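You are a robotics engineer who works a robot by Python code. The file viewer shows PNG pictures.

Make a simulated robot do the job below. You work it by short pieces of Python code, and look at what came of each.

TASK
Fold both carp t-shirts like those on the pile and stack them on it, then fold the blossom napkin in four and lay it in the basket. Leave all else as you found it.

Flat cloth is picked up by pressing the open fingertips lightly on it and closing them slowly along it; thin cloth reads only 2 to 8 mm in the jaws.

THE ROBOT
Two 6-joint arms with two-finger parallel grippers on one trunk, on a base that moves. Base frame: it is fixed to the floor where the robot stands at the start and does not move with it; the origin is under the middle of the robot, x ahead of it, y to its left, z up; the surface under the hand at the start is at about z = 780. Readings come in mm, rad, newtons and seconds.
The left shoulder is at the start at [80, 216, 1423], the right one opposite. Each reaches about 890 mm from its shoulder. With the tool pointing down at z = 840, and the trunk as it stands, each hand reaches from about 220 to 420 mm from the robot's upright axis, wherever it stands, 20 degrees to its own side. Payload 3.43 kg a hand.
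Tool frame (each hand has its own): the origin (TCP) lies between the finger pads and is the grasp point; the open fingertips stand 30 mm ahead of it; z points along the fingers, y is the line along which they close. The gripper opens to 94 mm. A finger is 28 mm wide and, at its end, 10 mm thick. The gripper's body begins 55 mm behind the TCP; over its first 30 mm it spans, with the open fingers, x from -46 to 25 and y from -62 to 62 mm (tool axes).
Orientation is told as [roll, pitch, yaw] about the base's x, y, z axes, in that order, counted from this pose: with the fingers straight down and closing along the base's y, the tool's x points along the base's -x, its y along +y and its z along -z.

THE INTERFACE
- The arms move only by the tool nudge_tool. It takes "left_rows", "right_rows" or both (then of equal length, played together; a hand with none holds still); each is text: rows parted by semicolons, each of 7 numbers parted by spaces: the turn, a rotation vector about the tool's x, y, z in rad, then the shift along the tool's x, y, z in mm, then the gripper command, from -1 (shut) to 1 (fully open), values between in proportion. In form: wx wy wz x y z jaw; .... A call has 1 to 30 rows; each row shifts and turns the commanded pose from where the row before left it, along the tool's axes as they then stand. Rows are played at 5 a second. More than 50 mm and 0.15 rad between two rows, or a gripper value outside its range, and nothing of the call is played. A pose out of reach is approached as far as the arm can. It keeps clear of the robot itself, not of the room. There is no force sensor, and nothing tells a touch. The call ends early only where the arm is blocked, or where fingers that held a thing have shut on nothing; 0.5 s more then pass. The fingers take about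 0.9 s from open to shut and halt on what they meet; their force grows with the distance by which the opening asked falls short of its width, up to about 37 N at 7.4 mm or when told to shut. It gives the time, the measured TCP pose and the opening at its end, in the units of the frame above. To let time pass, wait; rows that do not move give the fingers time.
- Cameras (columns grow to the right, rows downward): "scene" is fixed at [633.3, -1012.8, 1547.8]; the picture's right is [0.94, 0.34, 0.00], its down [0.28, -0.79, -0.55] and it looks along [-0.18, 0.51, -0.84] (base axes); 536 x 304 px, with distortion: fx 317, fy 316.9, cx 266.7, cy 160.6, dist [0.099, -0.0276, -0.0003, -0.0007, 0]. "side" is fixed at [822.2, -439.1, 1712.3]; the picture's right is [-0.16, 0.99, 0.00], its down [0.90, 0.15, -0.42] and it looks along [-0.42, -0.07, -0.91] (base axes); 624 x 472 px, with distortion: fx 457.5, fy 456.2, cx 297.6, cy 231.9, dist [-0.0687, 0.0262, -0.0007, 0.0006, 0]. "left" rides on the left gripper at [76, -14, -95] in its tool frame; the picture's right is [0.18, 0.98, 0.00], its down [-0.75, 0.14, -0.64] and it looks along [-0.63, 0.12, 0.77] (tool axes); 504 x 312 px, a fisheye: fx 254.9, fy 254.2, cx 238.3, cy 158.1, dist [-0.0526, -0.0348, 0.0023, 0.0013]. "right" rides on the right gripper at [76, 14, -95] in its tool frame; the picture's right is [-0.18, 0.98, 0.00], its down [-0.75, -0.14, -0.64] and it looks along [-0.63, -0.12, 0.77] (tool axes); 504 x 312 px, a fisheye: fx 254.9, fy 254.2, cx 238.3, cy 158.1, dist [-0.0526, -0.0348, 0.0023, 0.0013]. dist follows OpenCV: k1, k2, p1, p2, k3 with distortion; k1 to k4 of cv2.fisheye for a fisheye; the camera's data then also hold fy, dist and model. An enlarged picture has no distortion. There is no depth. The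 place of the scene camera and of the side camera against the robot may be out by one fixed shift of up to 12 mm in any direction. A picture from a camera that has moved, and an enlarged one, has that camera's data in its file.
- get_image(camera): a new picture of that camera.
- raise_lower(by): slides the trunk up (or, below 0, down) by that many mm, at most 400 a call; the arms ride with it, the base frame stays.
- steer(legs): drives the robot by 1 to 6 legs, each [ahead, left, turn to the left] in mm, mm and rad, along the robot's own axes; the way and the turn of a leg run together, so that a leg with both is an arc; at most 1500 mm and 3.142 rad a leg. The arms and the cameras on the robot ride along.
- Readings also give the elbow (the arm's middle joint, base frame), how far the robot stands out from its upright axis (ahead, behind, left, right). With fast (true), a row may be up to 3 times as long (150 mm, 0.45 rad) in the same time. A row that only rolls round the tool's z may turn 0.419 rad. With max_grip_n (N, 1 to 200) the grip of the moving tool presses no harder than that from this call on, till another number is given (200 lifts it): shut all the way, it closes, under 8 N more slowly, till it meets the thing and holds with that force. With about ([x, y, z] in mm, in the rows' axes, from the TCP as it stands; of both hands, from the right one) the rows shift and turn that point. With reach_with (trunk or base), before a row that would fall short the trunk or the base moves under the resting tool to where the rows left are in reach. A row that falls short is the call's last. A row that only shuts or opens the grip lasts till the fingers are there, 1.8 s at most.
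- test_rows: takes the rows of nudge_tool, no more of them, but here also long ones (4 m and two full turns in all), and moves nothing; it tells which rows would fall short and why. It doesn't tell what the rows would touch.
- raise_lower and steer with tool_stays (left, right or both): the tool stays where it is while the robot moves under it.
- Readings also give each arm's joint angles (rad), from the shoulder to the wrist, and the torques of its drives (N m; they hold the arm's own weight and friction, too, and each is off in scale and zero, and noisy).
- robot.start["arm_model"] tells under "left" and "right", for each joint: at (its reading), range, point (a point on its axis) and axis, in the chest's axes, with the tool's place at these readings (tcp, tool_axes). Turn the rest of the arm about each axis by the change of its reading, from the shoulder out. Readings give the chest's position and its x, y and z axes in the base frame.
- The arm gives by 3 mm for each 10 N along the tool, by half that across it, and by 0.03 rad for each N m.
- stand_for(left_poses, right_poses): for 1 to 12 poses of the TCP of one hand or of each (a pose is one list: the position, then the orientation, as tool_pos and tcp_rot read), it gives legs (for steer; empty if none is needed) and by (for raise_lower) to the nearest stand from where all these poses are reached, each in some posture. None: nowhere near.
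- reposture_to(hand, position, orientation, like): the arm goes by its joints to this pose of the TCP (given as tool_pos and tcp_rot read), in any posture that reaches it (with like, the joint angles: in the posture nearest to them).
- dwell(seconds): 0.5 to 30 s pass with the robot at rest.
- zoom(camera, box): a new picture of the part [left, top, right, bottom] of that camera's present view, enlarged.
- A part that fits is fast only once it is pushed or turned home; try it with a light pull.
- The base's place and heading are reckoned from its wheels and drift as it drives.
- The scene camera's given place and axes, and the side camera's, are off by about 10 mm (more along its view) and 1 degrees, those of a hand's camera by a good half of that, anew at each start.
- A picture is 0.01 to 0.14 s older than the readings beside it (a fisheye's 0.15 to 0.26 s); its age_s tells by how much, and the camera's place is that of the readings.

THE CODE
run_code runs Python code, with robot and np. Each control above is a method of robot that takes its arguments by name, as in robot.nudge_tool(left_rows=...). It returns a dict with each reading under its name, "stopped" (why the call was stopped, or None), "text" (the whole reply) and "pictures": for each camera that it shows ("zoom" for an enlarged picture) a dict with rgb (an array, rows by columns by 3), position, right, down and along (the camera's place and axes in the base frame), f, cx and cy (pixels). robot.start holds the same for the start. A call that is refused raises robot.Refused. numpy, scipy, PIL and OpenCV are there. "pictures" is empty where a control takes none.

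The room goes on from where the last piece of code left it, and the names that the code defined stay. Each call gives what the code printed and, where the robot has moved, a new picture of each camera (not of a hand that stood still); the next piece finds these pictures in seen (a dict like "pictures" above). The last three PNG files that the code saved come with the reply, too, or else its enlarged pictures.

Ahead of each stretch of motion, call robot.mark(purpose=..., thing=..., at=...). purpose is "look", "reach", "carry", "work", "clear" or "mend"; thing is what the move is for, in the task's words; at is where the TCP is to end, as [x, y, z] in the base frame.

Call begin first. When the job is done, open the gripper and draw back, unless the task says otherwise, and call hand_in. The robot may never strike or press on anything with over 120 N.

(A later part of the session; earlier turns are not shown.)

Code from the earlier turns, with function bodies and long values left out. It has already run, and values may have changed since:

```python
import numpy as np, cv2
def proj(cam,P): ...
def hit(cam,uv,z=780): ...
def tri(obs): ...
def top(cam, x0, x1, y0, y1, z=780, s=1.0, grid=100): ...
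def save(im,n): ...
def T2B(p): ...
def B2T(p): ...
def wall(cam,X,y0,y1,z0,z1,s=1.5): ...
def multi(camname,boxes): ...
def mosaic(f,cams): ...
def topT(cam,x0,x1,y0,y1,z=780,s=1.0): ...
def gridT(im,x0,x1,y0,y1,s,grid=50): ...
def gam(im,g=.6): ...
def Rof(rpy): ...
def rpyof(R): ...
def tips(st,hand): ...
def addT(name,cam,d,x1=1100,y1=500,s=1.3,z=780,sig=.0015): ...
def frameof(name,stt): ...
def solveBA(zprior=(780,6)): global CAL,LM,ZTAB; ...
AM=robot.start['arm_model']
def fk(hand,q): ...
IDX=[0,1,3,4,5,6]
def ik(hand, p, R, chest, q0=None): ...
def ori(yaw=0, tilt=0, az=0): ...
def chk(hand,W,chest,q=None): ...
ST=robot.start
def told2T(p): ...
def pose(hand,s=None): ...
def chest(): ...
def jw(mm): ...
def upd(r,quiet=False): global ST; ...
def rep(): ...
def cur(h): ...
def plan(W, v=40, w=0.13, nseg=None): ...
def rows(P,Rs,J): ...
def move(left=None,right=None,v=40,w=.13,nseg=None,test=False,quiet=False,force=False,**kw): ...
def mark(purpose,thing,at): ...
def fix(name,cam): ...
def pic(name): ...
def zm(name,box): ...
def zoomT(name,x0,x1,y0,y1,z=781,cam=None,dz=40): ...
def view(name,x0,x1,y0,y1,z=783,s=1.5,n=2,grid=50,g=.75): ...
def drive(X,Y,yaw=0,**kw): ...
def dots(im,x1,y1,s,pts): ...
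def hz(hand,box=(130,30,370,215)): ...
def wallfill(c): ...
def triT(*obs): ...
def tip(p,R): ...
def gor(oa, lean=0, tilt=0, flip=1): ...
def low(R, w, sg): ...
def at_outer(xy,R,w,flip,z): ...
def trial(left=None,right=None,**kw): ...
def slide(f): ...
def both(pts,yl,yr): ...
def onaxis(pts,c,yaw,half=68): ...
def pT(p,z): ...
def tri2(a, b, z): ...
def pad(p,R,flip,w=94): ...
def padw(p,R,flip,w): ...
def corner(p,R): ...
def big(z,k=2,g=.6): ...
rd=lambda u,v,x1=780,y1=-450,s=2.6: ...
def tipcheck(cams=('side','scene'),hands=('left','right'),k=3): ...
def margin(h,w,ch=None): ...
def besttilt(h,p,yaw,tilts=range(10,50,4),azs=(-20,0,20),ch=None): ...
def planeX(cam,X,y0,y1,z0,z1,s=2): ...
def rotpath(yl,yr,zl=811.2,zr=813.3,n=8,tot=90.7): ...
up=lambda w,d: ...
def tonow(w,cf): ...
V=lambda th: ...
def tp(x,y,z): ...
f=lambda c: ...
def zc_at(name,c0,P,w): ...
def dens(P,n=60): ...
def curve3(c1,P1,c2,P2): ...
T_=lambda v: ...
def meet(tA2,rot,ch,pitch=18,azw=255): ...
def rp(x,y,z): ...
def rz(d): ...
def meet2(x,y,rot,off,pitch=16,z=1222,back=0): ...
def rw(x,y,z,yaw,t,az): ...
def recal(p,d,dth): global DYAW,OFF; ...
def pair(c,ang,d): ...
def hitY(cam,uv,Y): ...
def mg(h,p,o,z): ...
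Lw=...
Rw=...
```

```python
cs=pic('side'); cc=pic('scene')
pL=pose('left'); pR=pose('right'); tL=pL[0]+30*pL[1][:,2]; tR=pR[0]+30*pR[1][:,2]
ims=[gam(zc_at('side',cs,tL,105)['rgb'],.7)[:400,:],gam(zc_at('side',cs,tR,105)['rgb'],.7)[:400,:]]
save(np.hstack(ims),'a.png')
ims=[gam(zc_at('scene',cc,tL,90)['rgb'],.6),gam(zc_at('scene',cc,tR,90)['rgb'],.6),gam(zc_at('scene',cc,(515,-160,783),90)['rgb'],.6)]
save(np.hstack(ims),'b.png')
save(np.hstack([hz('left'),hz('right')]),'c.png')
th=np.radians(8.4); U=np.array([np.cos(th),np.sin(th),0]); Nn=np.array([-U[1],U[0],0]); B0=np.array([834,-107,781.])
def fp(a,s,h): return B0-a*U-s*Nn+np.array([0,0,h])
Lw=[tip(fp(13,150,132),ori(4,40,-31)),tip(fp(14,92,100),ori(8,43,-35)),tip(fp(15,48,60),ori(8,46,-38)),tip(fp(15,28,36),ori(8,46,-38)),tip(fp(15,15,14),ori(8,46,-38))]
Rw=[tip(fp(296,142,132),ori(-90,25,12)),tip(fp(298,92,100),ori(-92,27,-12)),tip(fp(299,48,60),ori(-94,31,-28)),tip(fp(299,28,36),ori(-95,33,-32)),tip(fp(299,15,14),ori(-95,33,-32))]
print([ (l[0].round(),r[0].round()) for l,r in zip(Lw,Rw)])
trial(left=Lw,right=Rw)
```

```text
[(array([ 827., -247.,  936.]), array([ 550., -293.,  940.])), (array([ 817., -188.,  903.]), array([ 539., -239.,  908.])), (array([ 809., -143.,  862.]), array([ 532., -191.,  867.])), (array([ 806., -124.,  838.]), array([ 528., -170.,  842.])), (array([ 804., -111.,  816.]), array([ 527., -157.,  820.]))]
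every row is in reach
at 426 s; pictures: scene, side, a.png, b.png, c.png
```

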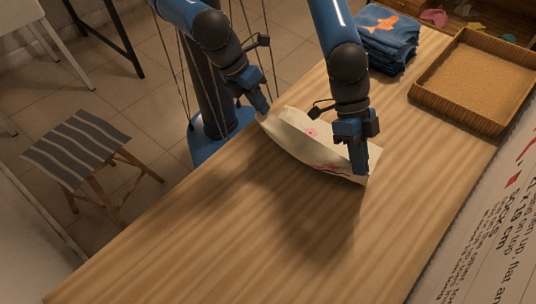

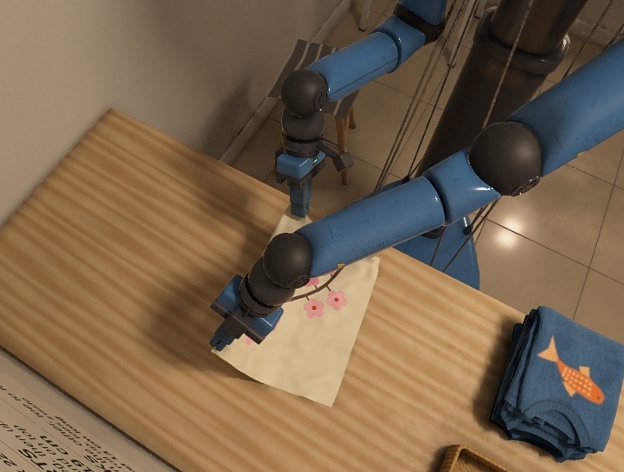

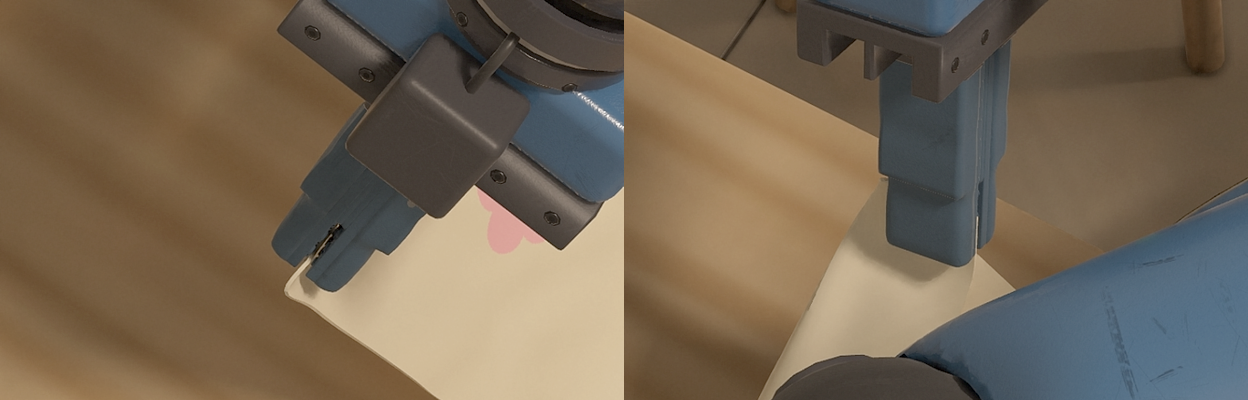

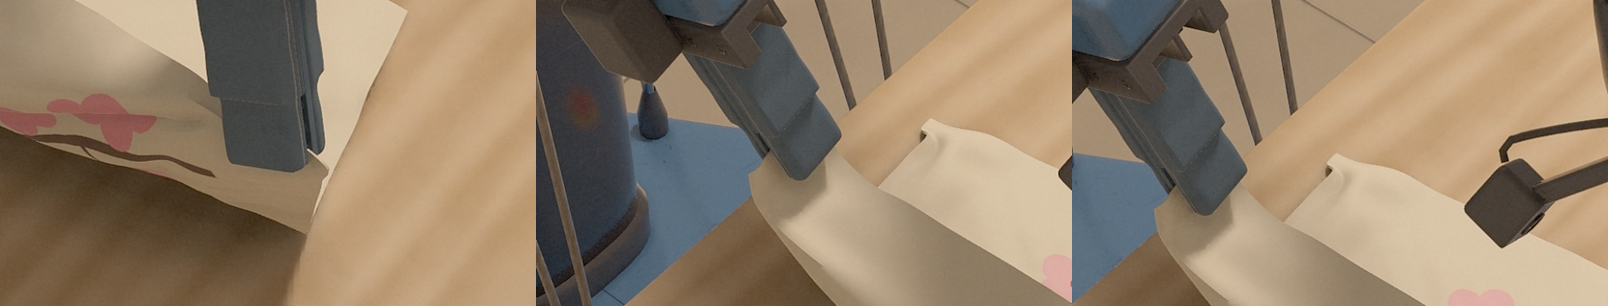

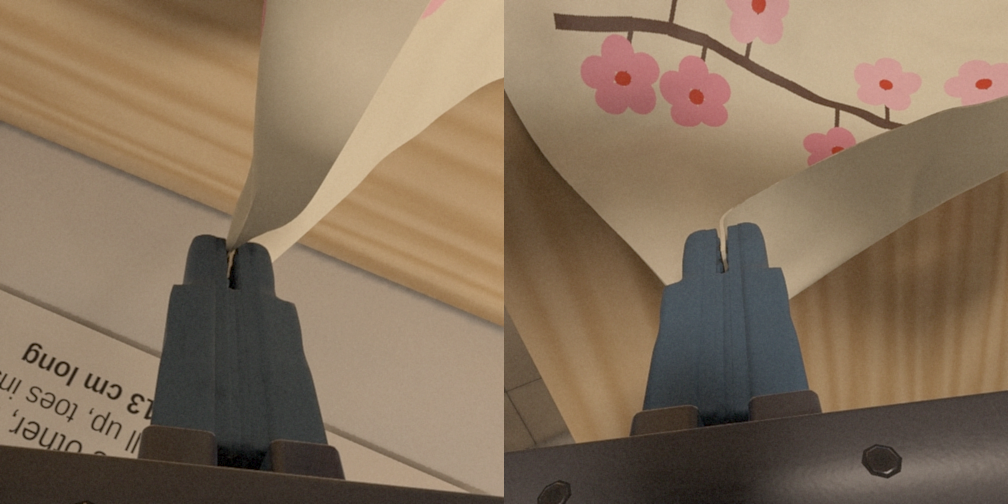

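```python
mark('work','blossom napkin',(667,-147,840))
move(left=Lw[:4],right=Rw[:4],v=[20,20,16,10])
save(view('side',450,950,-400,0,s=2.2,n=2),'a.png')
save(view('scene',450,950,-400,0,s=2.2,n=2),'b.png')
save(np.hstack([hz('left'),hz('right')]),'c.png')
```

```text
16 rows
t 429.1 stopped None chest [ 194.303 -106.348 1450.6      0.002]
  left [ 805.5 -125.   837.6] z [ 0.57 -0.44 -0.69] y [ 0.03  0.85 -0.52] w 1.9 tq [0.74, 11.58, 0.88, 9.3, 0.2, 0.65, 0.07] cmd-meas [0.7 1.4 0.2]
  right [ 528.9 -170.8  841.3] z [ 0.47 -0.28 -0.84] y [ 0.87 -0.01  0.49] w 1.9 tq [0.35, 2.98, -0.58, 8.97, -0.48, 0.27, -0.15] cmd-meas [-0.4  1.   0.9]
at 429 s; pictures: scene, right, left, side, a.png, b.png, c.png
```

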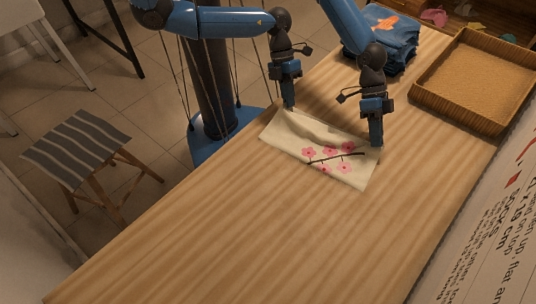

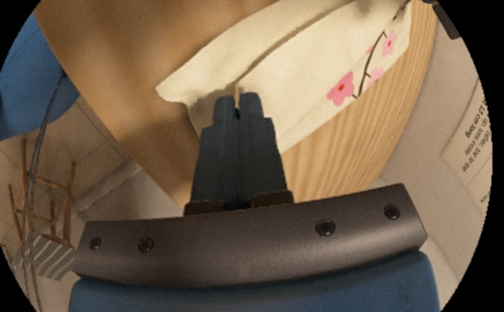

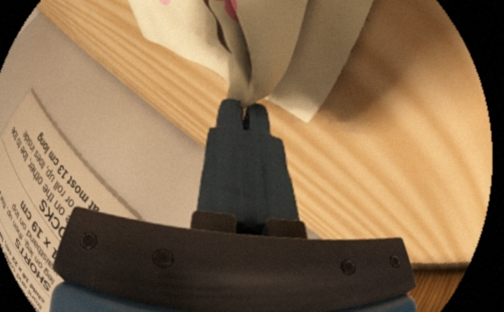

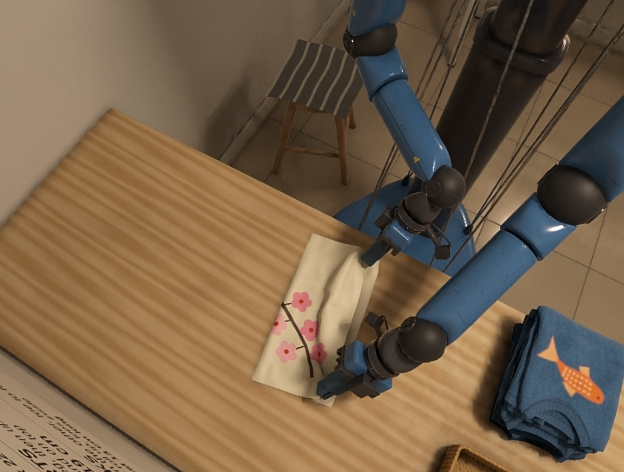

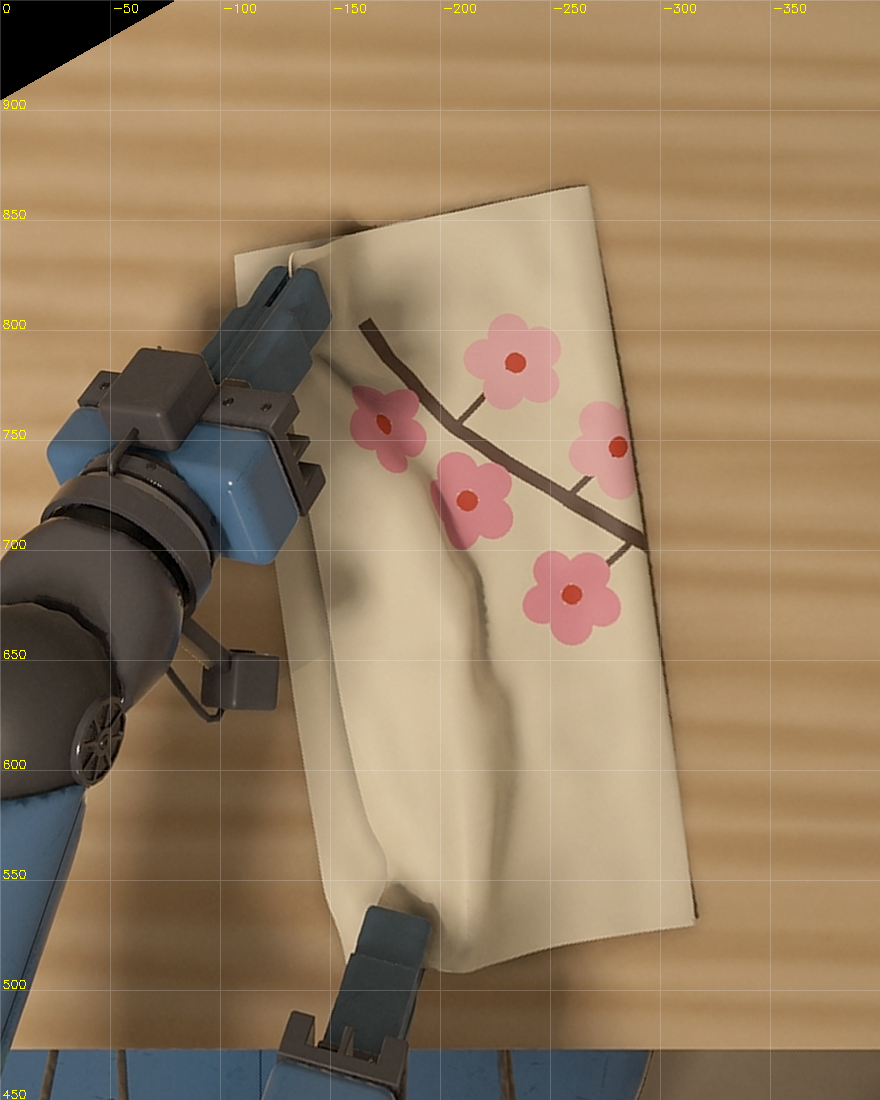

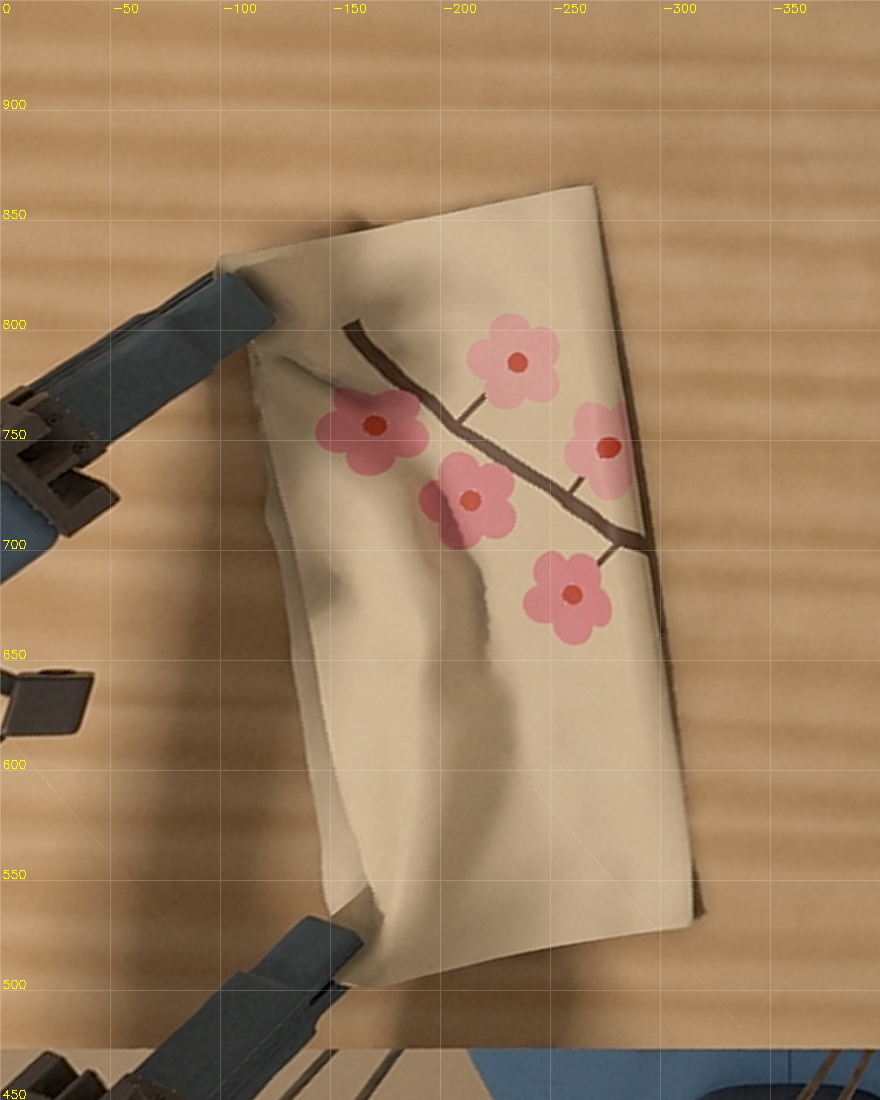

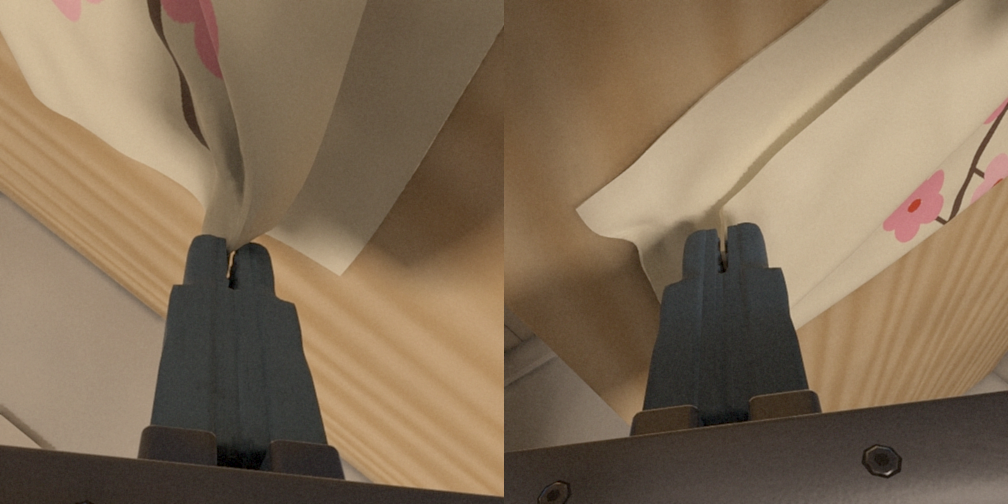

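```python
mark('work','blossom napkin',(665,-130,820))
move(left=[tip(fp(11,12,19),ori(8,46,-38))],right=[tip(fp(303,10,15),ori(-95,35,-32))],v=7)
save(view('side',450,950,-400,0,s=2.2,n=2),'a.png')
save(view('scene',450,950,-400,0,s=2.2,n=2),'b.png')
save(np.hstack([hz('left'),hz('right')]),'c.png')
```

```text
5 rows
t 431.3 stopped None chest [ 194.15  -106.51  1450.6      0.002]
  left [ 807.5 -108.1  820.6] z [ 0.57 -0.44 -0.7 ] y [ 0.03  0.85 -0.52] w 1.9 tq [1.12, 11.55, 0.88, 9.27, 0.32, 0.72, -0.02] cmd-meas [0.4 0.9 0.2]
  right [ 521.6 -152.5  819.8] z [ 0.48 -0.3  -0.82] y [ 0.86 -0.    0.51] w 1.9 tq [-0.61, 3.17, -0.41, 8.08, -0.47, -0.23, -0.03] cmd-meas [-0.5  0.5  0.8]
at 431 s; pictures: scene, right, left, side, a.png, b.png, c.png
```

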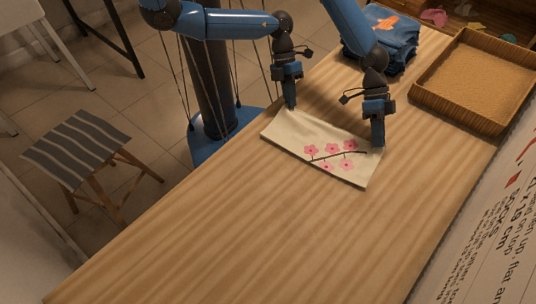

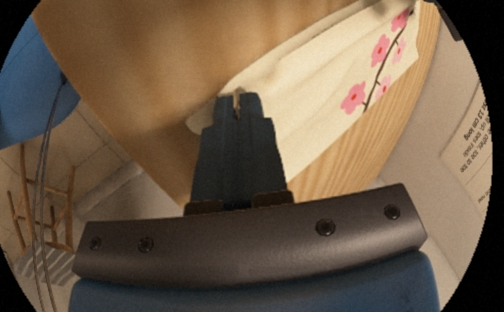

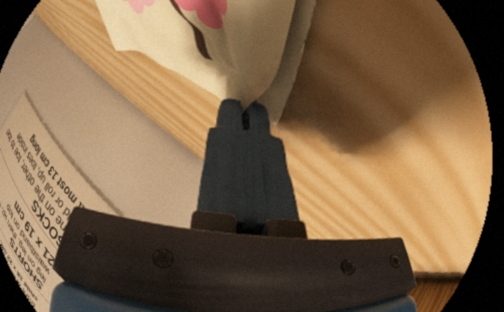

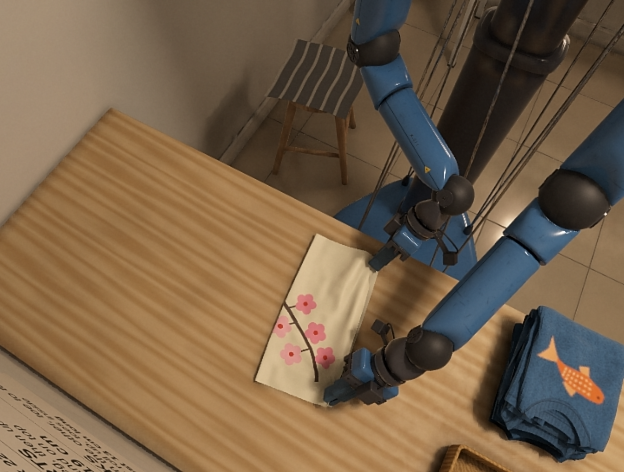

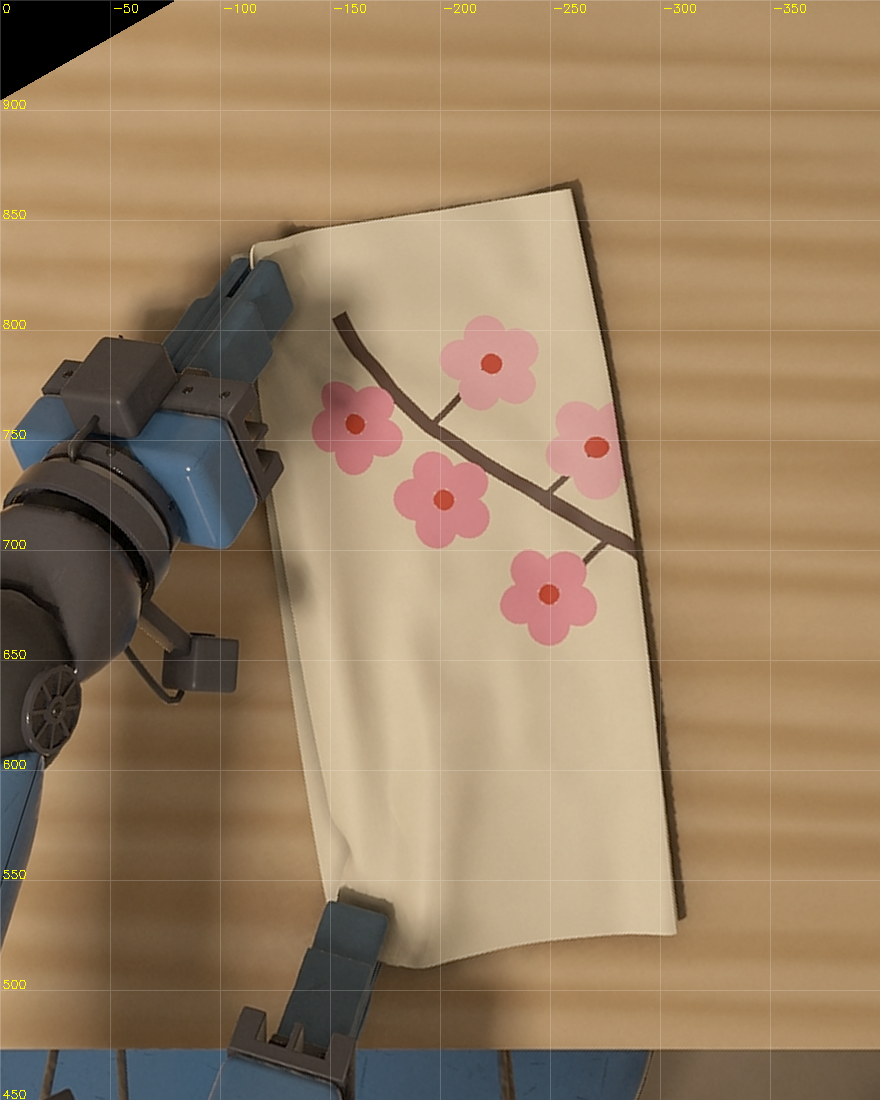

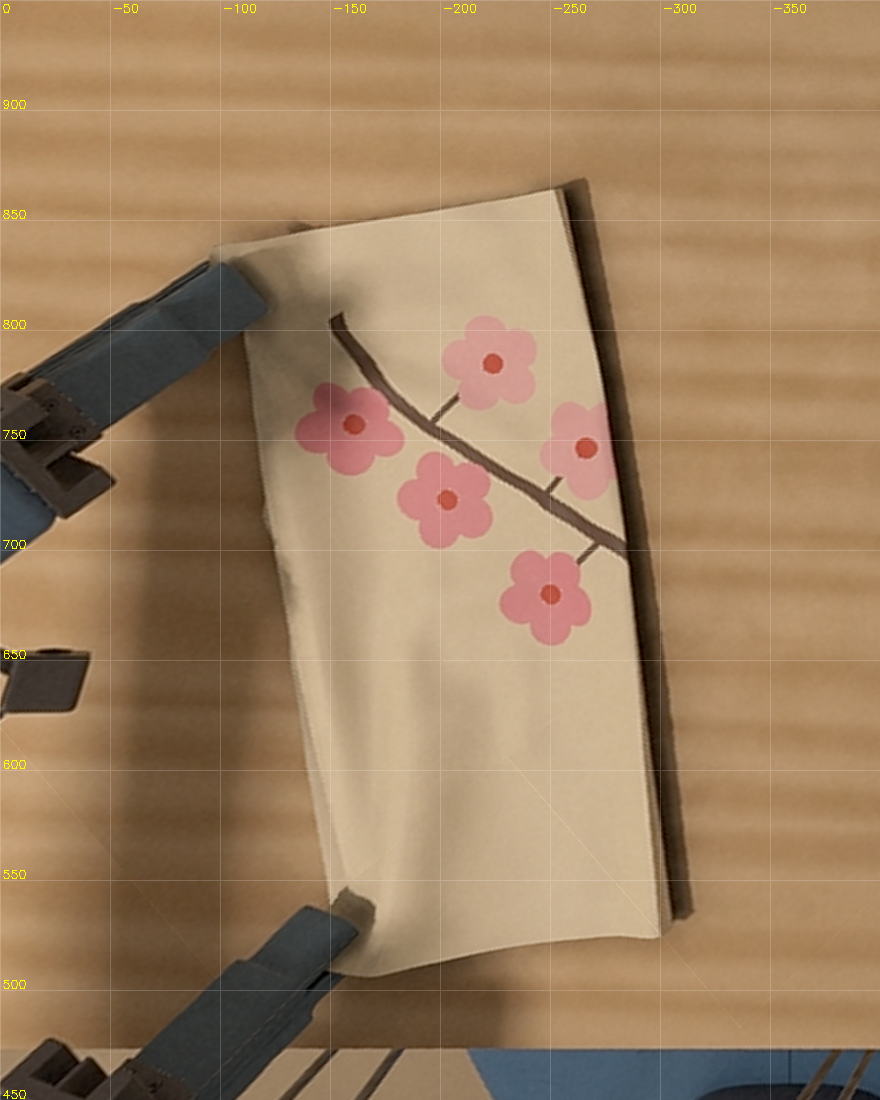

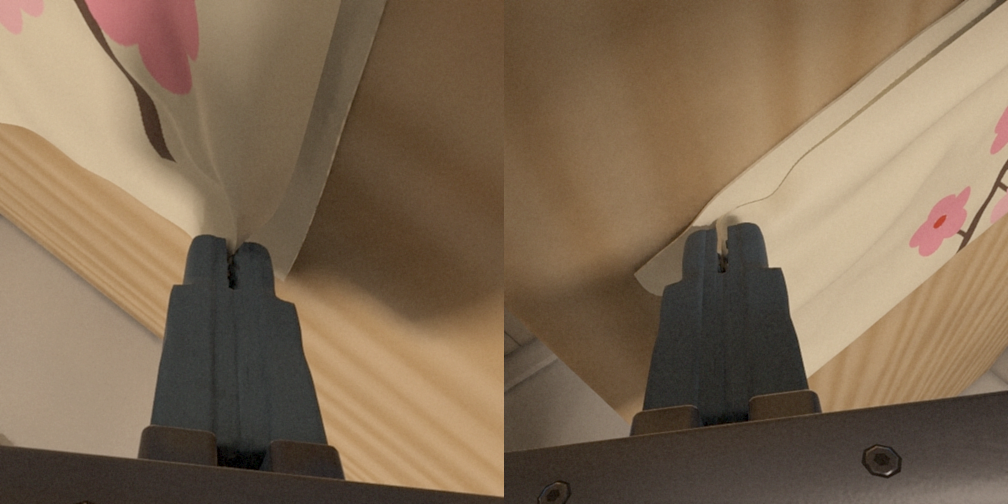

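```python
mark('clear','blossom napkin',(660,-110,900))
pL,RL=cur('left'); pR,RR=cur('right')
L1=pL-5*RL[:,1]; R1=pR+3*RR[:,1]
Lw=[(L1,RL,15),(L1,RL,15),(L1+np.array([-6,30,12]),RL,18),(L1+np.array([-8,40,70]),ori(-8,38,-30),26)]
Rw=[(R1,RR,15),(R1,RR,15),(R1+np.array([-28,12,14]),RR,18),(R1+np.array([-22,4,75]),ori(-80,28,-20),26)]
move(left=Lw,right=Rw,nseg=[1,3,4,4])
save(view('side',450,950,-400,0,s=2.2,n=2),'a.png')
save(view('scene',450,950,-400,0,s=2.2,n=2),'b.png')
```

```text
TEST 12 rows: right hand would fall short: row 8 (row 8: the arm would meet the robot's body; short by 7.0 mm and 0.0 rad; another posture of the arm reaches the last pose; with reach_with the robot looks for a place from which the rows are in reach)
Traceback (most recent call last):
  File "code179", line 6, in <module>
    move(left=Lw,right=Rw,nseg=[1,3,4,4])
    ~~~~^^^^^^^^^^^^^^^^^^^^^^^^^^^^^^^^^
  File "code10", line 59, in move
    raise RuntimeError('not in reach')
RuntimeError: not in reach
at 431 s; pictures: scene, side
```

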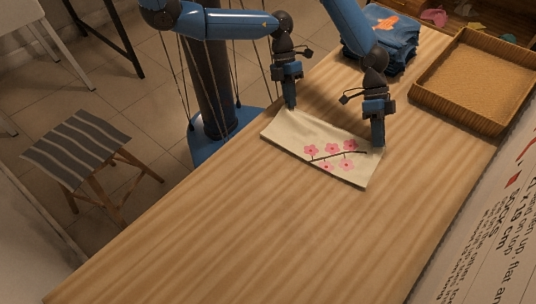

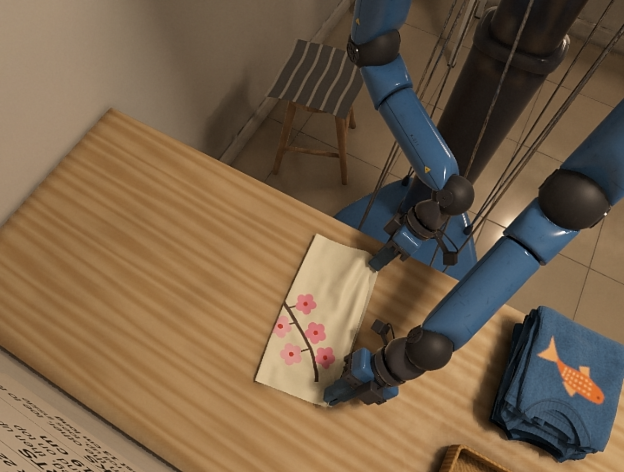

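```python
tR1=R1+30*RR[:,2]
Rw=[(R1,RR,15),(R1,RR,15),tip(tR1+np.array([-28,12,13]),ori(-93,28,-32))+(18,),tip(tR1+np.array([-22,4,75]),ori(-75,18,-20))+(26,)]
move(left=Lw,right=Rw,nseg=[1,3,4,4])
save(view('side',450,950,-400,0,s=2.2,n=2),'a.png')
save(view('scene',450,950,-400,0,s=2.2,n=2),'b.png')
```

```text
12 rows
t 434.2 stopped None chest [ 193.938 -106.802 1450.5      0.002]
  left [799.  -72.2 894.2] z [ 0.53 -0.31 -0.79] y [ 0.21  0.95 -0.23] w 26.0 tq [0.42, 10.62, 1.12, 9.72, 0.11, 0.66, 0.05] cmd-meas [ 0.7  0.7 -0.8]
  right [ 506.9 -155.1  900.7] z [ 0.29 -0.11 -0.95] y [0.93 0.28 0.25] w 26.0 tq [0.49, 3.26, -0.62, 8.78, -0.29, 0.45, -0.11] cmd-meas [0.6 1.1 0.4]
at 434 s; pictures: scene, right, left, side, a.png, b.png
```

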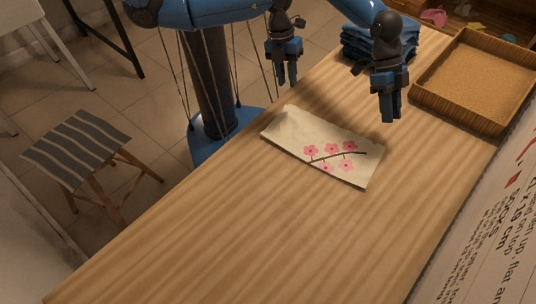

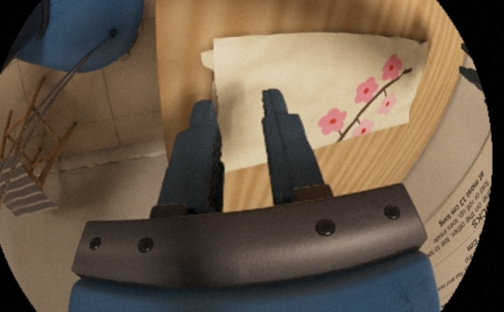

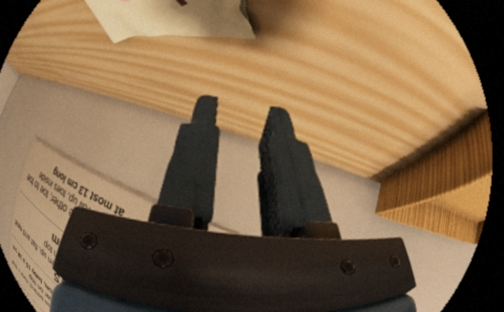

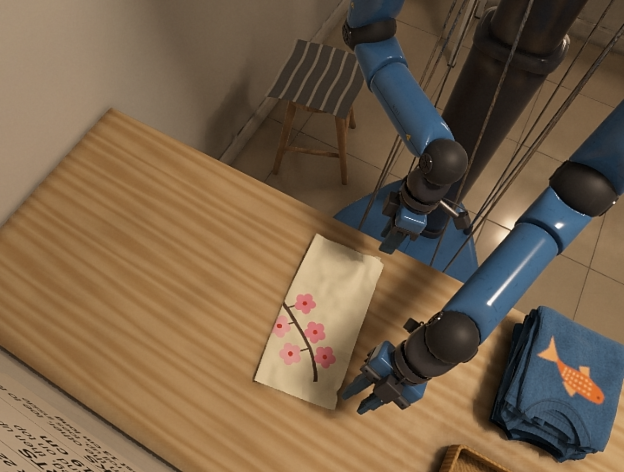

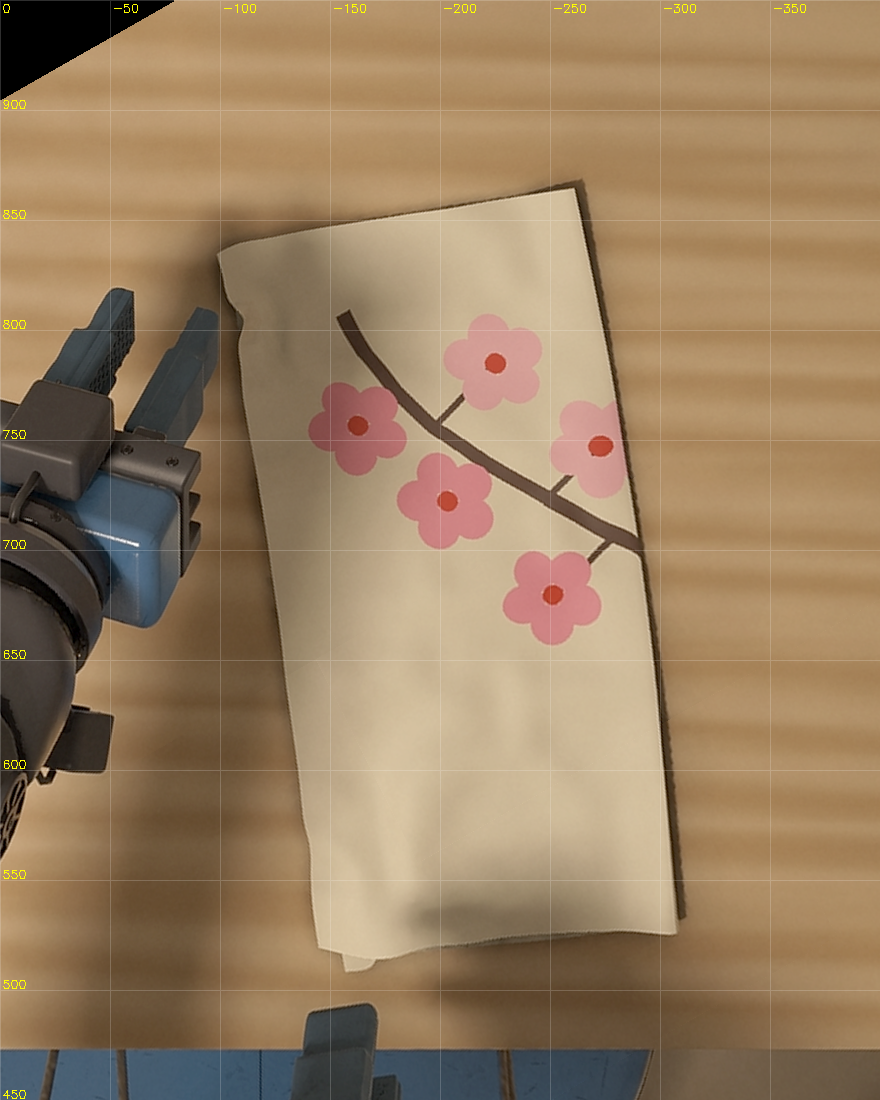

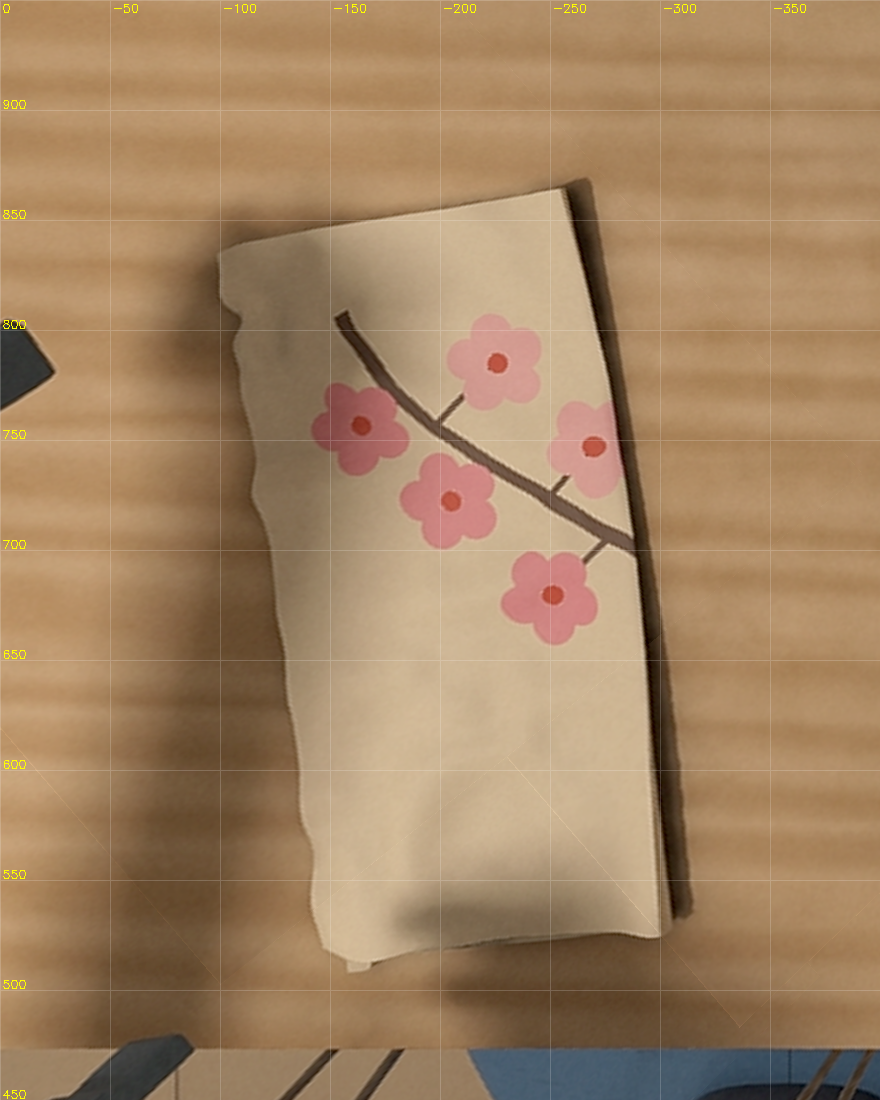

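```python
import linecache
ks=[k for k in linecache.cache if k.startswith('code')]
ks=sorted(ks,key=lambda k:int(k[4:]))
hit=[k for k in ks if 'at_outer(' in ''.join(linecache.cache[k][2]) and int(k[4:])<170]
print(hit)
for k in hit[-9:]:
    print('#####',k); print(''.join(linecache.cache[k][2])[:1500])
cs=pic('side'); cc=pic('scene')
save(np.vstack([np.hstack([big(zc_at('scene',cc,(860,-255,785),60),1.3),big(zc_at('scene',cc,(836,-110,785),60),1.3)]),np.hstack([big(zc_at('scene',cc,(526,-300,785),60),1.3),big(zc_at('scene',cc,(515,-150,785),60),1.3)])]),'a.png')
save(big(zm('left',(60,0,300,110)),2.2),'b.png')
```

```text
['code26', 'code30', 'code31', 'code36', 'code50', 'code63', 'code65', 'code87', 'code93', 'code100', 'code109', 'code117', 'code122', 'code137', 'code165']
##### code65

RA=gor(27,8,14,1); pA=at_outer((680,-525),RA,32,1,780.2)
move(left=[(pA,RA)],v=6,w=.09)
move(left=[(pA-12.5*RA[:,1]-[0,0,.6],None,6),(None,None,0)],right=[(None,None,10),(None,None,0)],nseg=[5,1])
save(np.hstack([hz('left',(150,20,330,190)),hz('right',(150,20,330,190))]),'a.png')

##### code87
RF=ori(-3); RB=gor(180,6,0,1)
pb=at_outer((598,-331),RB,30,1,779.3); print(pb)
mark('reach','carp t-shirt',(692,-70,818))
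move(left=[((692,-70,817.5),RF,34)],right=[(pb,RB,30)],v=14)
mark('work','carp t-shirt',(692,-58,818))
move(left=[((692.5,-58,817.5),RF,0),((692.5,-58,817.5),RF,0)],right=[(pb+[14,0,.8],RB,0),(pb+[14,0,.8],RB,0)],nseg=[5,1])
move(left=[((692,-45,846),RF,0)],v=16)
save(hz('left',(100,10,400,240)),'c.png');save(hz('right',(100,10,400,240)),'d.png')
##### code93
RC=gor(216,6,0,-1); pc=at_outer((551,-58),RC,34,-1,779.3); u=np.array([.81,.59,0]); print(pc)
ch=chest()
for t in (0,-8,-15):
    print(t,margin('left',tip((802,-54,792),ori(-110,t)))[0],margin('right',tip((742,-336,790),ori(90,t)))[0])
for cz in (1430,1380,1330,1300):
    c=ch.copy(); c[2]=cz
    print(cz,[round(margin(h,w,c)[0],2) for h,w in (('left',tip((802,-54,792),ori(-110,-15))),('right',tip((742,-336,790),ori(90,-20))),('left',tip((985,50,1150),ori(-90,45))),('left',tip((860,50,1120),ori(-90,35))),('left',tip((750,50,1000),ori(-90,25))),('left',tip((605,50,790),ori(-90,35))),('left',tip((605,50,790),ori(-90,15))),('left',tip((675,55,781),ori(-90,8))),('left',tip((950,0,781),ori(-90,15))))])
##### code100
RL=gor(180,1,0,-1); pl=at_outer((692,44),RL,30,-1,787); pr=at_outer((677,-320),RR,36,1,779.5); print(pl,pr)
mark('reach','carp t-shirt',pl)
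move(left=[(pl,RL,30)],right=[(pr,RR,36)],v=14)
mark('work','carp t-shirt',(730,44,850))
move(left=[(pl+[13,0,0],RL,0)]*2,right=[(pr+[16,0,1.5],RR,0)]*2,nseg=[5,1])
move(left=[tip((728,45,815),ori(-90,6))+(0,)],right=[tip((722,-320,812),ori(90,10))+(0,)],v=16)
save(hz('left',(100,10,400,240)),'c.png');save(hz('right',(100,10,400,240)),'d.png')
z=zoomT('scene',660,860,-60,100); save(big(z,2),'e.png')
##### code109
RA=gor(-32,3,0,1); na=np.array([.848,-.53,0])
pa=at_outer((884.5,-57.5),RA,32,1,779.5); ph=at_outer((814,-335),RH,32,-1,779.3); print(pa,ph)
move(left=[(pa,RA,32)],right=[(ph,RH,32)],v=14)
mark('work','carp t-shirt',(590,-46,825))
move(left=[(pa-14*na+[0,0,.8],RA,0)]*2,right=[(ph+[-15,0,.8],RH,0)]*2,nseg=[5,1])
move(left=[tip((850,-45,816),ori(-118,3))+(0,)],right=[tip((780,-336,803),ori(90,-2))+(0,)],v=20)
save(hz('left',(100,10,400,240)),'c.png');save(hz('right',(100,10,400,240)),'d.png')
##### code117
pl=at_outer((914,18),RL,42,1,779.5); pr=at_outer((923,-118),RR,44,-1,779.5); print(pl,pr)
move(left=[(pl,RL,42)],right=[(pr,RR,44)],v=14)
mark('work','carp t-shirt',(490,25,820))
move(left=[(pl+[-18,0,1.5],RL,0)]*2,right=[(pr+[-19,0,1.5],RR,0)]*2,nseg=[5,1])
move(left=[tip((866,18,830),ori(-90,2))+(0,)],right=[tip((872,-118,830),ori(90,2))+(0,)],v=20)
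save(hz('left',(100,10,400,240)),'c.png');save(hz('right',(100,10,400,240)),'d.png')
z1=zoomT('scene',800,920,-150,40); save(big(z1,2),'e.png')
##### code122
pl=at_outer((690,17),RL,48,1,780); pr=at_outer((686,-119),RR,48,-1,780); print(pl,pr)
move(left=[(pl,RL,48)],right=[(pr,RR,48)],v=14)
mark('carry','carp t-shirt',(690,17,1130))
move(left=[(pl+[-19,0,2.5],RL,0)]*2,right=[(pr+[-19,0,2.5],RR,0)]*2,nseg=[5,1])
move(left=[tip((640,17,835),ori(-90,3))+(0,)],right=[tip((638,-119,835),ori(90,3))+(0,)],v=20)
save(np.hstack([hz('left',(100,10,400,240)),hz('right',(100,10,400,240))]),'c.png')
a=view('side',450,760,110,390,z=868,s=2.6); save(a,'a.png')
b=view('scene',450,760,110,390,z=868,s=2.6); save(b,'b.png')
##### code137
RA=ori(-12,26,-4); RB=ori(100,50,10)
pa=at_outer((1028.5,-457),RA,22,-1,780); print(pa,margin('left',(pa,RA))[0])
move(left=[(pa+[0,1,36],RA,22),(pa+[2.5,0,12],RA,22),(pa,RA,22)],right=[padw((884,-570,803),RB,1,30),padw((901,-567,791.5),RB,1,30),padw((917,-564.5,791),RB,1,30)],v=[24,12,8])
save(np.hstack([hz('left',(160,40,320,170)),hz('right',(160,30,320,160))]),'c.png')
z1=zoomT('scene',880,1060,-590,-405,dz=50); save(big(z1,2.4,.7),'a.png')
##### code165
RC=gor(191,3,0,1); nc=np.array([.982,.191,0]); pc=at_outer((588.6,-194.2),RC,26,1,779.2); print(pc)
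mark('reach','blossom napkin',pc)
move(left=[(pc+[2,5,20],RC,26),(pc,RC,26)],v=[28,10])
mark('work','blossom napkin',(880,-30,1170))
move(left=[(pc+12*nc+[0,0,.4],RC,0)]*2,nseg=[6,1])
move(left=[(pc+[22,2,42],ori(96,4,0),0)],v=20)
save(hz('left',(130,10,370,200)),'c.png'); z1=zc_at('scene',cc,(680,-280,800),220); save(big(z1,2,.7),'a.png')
at 434 s; pictures: a.png, b.png
```

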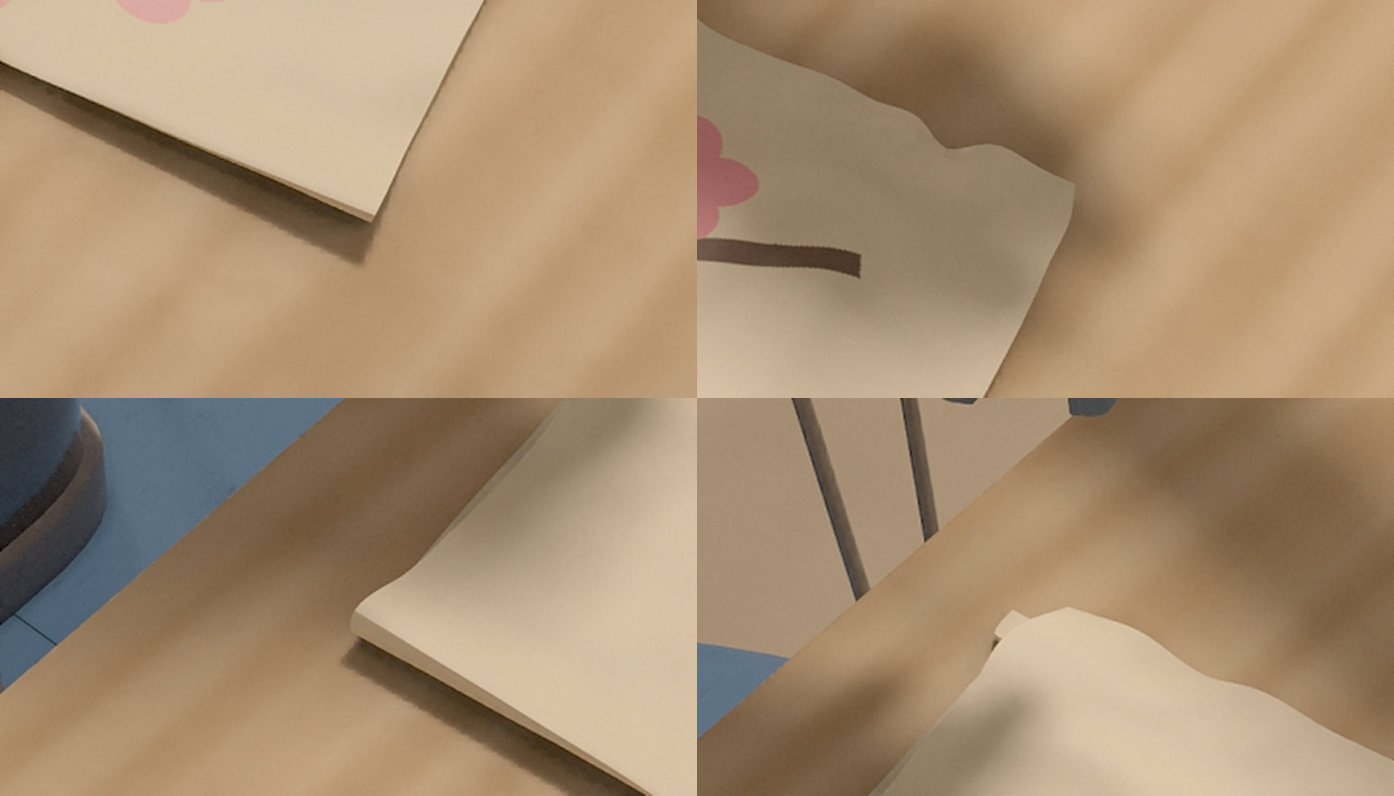

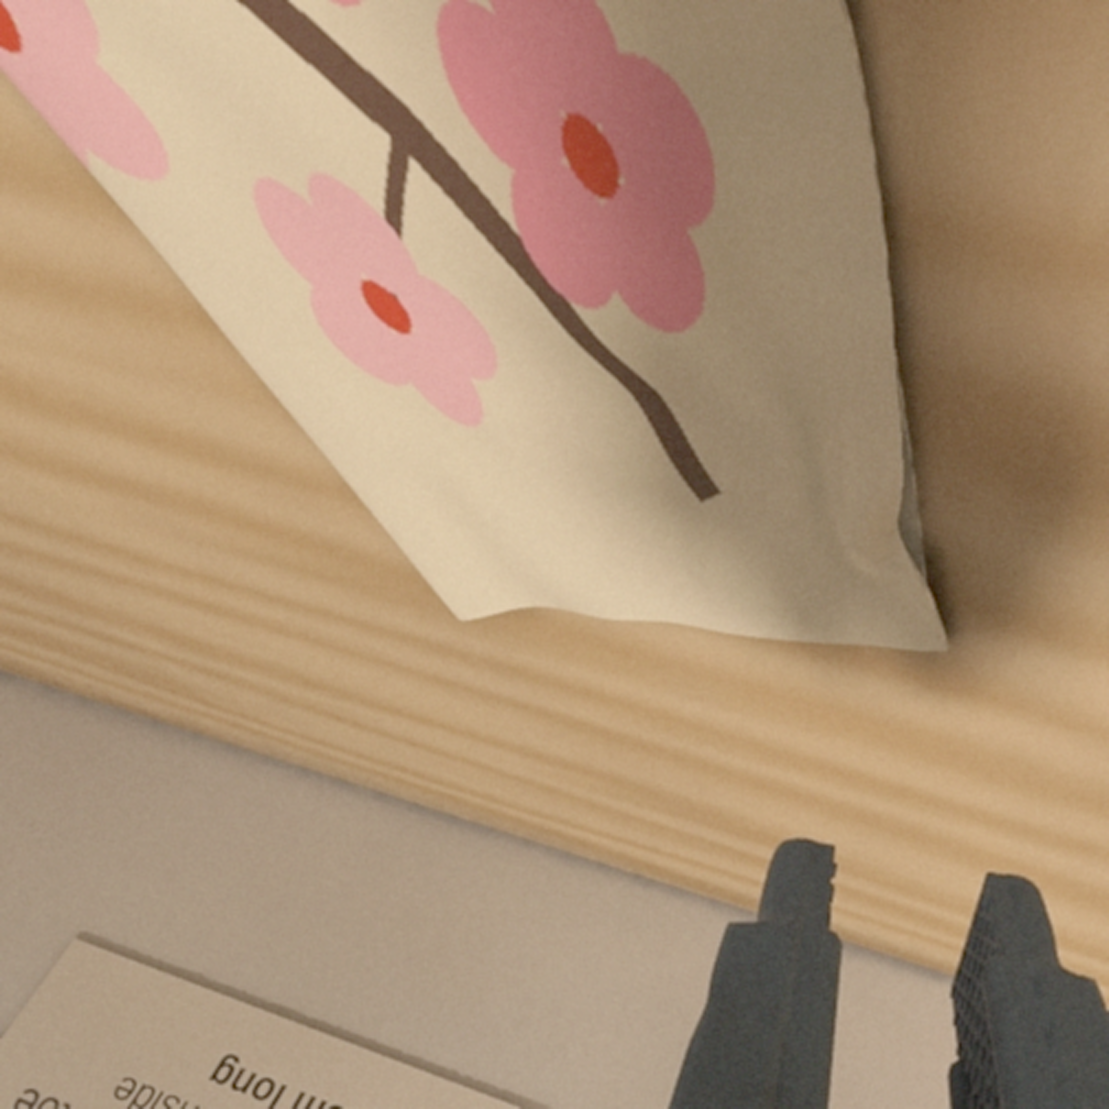

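```python
RL=gor(9.5,4,0,1); RR=gor(9.5,4,0,-1)
pl=at_outer((846,-119),RL,32,1,779.3); pr=at_outer((866,-248),RR,32,-1,779.3); print(pl,pr)
ch=chest(); print(ST['right_joint angles'],ST['left_joint angles'])
print(np.array(AM['right']['range']).round(2))
def m2(h,w,c,q0=None):
    q,e,pts=ik(h,w[0],w[1],c,q0); rg=np.array(AM[h]['range'])[IDX]
    return round(float(min((q[IDX]-rg[:,0]).min(),(rg[:,1]-q[IDX]).min()) if e<.5 else -e/100),2)
for bx,by,yw in ((194,-106,0),(194,-160,0),(190,-200,.1)):
  for cz in (1350,1320,1290,1260,1230):
    c=(bx,by,cz,yw)
    print(c,'pinch',m2('left',(pl,RL),c),m2('right',(pr,RR),c),'mid',m2('left',tip((690,-140,900),ori(-82,20,8)),c),m2('right',tip((708,-270,900),ori(98,20,8)),c),
      'end',[(m2('left',tip((535,-163,795),ori(-85,t,5)),c),m2('right',tip((545,-293,795),ori(95,t,5)),c)) for t in (15,25,35)],
      'out',m2('right',tip((510,-296,830),ori(95,25,5)),c))
```

```text
[ 832.322 -121.289  810.901] [ 852.322 -250.289  810.901]
[-0.829, -0.278, 0.0, 1.976, -0.291, -1.574, 2.117] [-0.278, 0.223, 0.0, 1.307, 0.195, -0.887, 0.068]
[[-1.87  1.87]
 [-1.15  2.16]
 [ 0.    0.  ]
 [ 0.03  2.57]
 [-2.86  2.86]
 [-2.01  2.01]
 [-3.    3.  ]]
(194, -106, 1350, 0) pinch -0.13 -0.01 mid 0.22 0.25 end [(0.35, 0.42), (0.44, 0.39), (0.52, 0.41)] out 0.23
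(194, -106, 1320, 0) pinch -0.03 0.51 mid 0.13 0.16 end [(0.26, 0.33), (0.36, 0.3), (0.44, 0.31)] out 0.14
(194, -106, 1290, 0) pinch 0.51 0.38 mid 0.05 0.06 end [(0.16, 0.25), (0.27, 0.21), (0.36, 0.21)] out 0.05
(194, -106, 1260, 0) pinch 0.38 0.28 mid -0.06 -0.06 end [(0.07, 0.17), (0.18, 0.13), (0.28, 0.12)] out -0.1
(194, -106, 1230, 0) pinch 0.27 0.19 mid -0.21 -0.21 end [(-0.04, 0.1), (0.09, 0.05), (0.2, 0.04)] out -0.34
(194, -160, 1350, 0) pinch -0.01 -0.06 mid 0.21 0.26 end [(0.37, 0.44), (0.49, 0.41), (0.58, 0.43)] out 0.25
(194, -160, 1320, 0) pinch 0.53 0.43 mid 0.12 0.16 end [(0.28, 0.35), (0.4, 0.32), (0.5, 0.33)] out 0.16
(194, -160, 1290, 0) pinch 0.4 0.43 mid 0.03 0.07 end [(0.18, 0.27), (0.31, 0.24), (0.42, 0.24)] out 0.08
(194, -160, 1260, 0) pinch 0.29 0.32 mid -0.09 -0.04 end [(0.08, 0.19), (0.21, 0.15), (0.33, 0.15)] out -0.01
(194, -160, 1230, 0) pinch 0.2 0.22 mid -0.24 -0.2 end [(-0.03, 0.08), (0.12, 0.08), (0.24, 0.06)] out -0.23
(190, -200, 1350, 0.1) pinch -0.12 0.18 mid 0.24 0.25 end [(0.4, 0.44), (0.54, 0.41), (0.6, 0.43)] out 0.26
(190, -200, 1320, 0.1) pinch -0.02 0.51 mid 0.15 0.15 end [(0.3, 0.35), (0.45, 0.32), (0.51, 0.34)] out 0.17
(190, -200, 1290, 0.1) pinch 0.49 0.38 mid 0.06 0.06 end [(0.21, 0.27), (0.36, 0.23), (0.42, 0.24)] out 0.08
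(190, -200, 1260, 0.1) pinch 0.36 0.28 mid -0.05 -0.06 end [(0.11, 0.18), (0.26, 0.15), (0.34, 0.15)] out 0.0
(190, -200, 1230, 0.1) pinch 0.26 0.19 mid -0.2 -0.21 end [(0.01, 0.07), (0.16, 0.07), (0.27, 0.07)] out -0.21
at 434 s; pictures: none, as the robot has not moved
```

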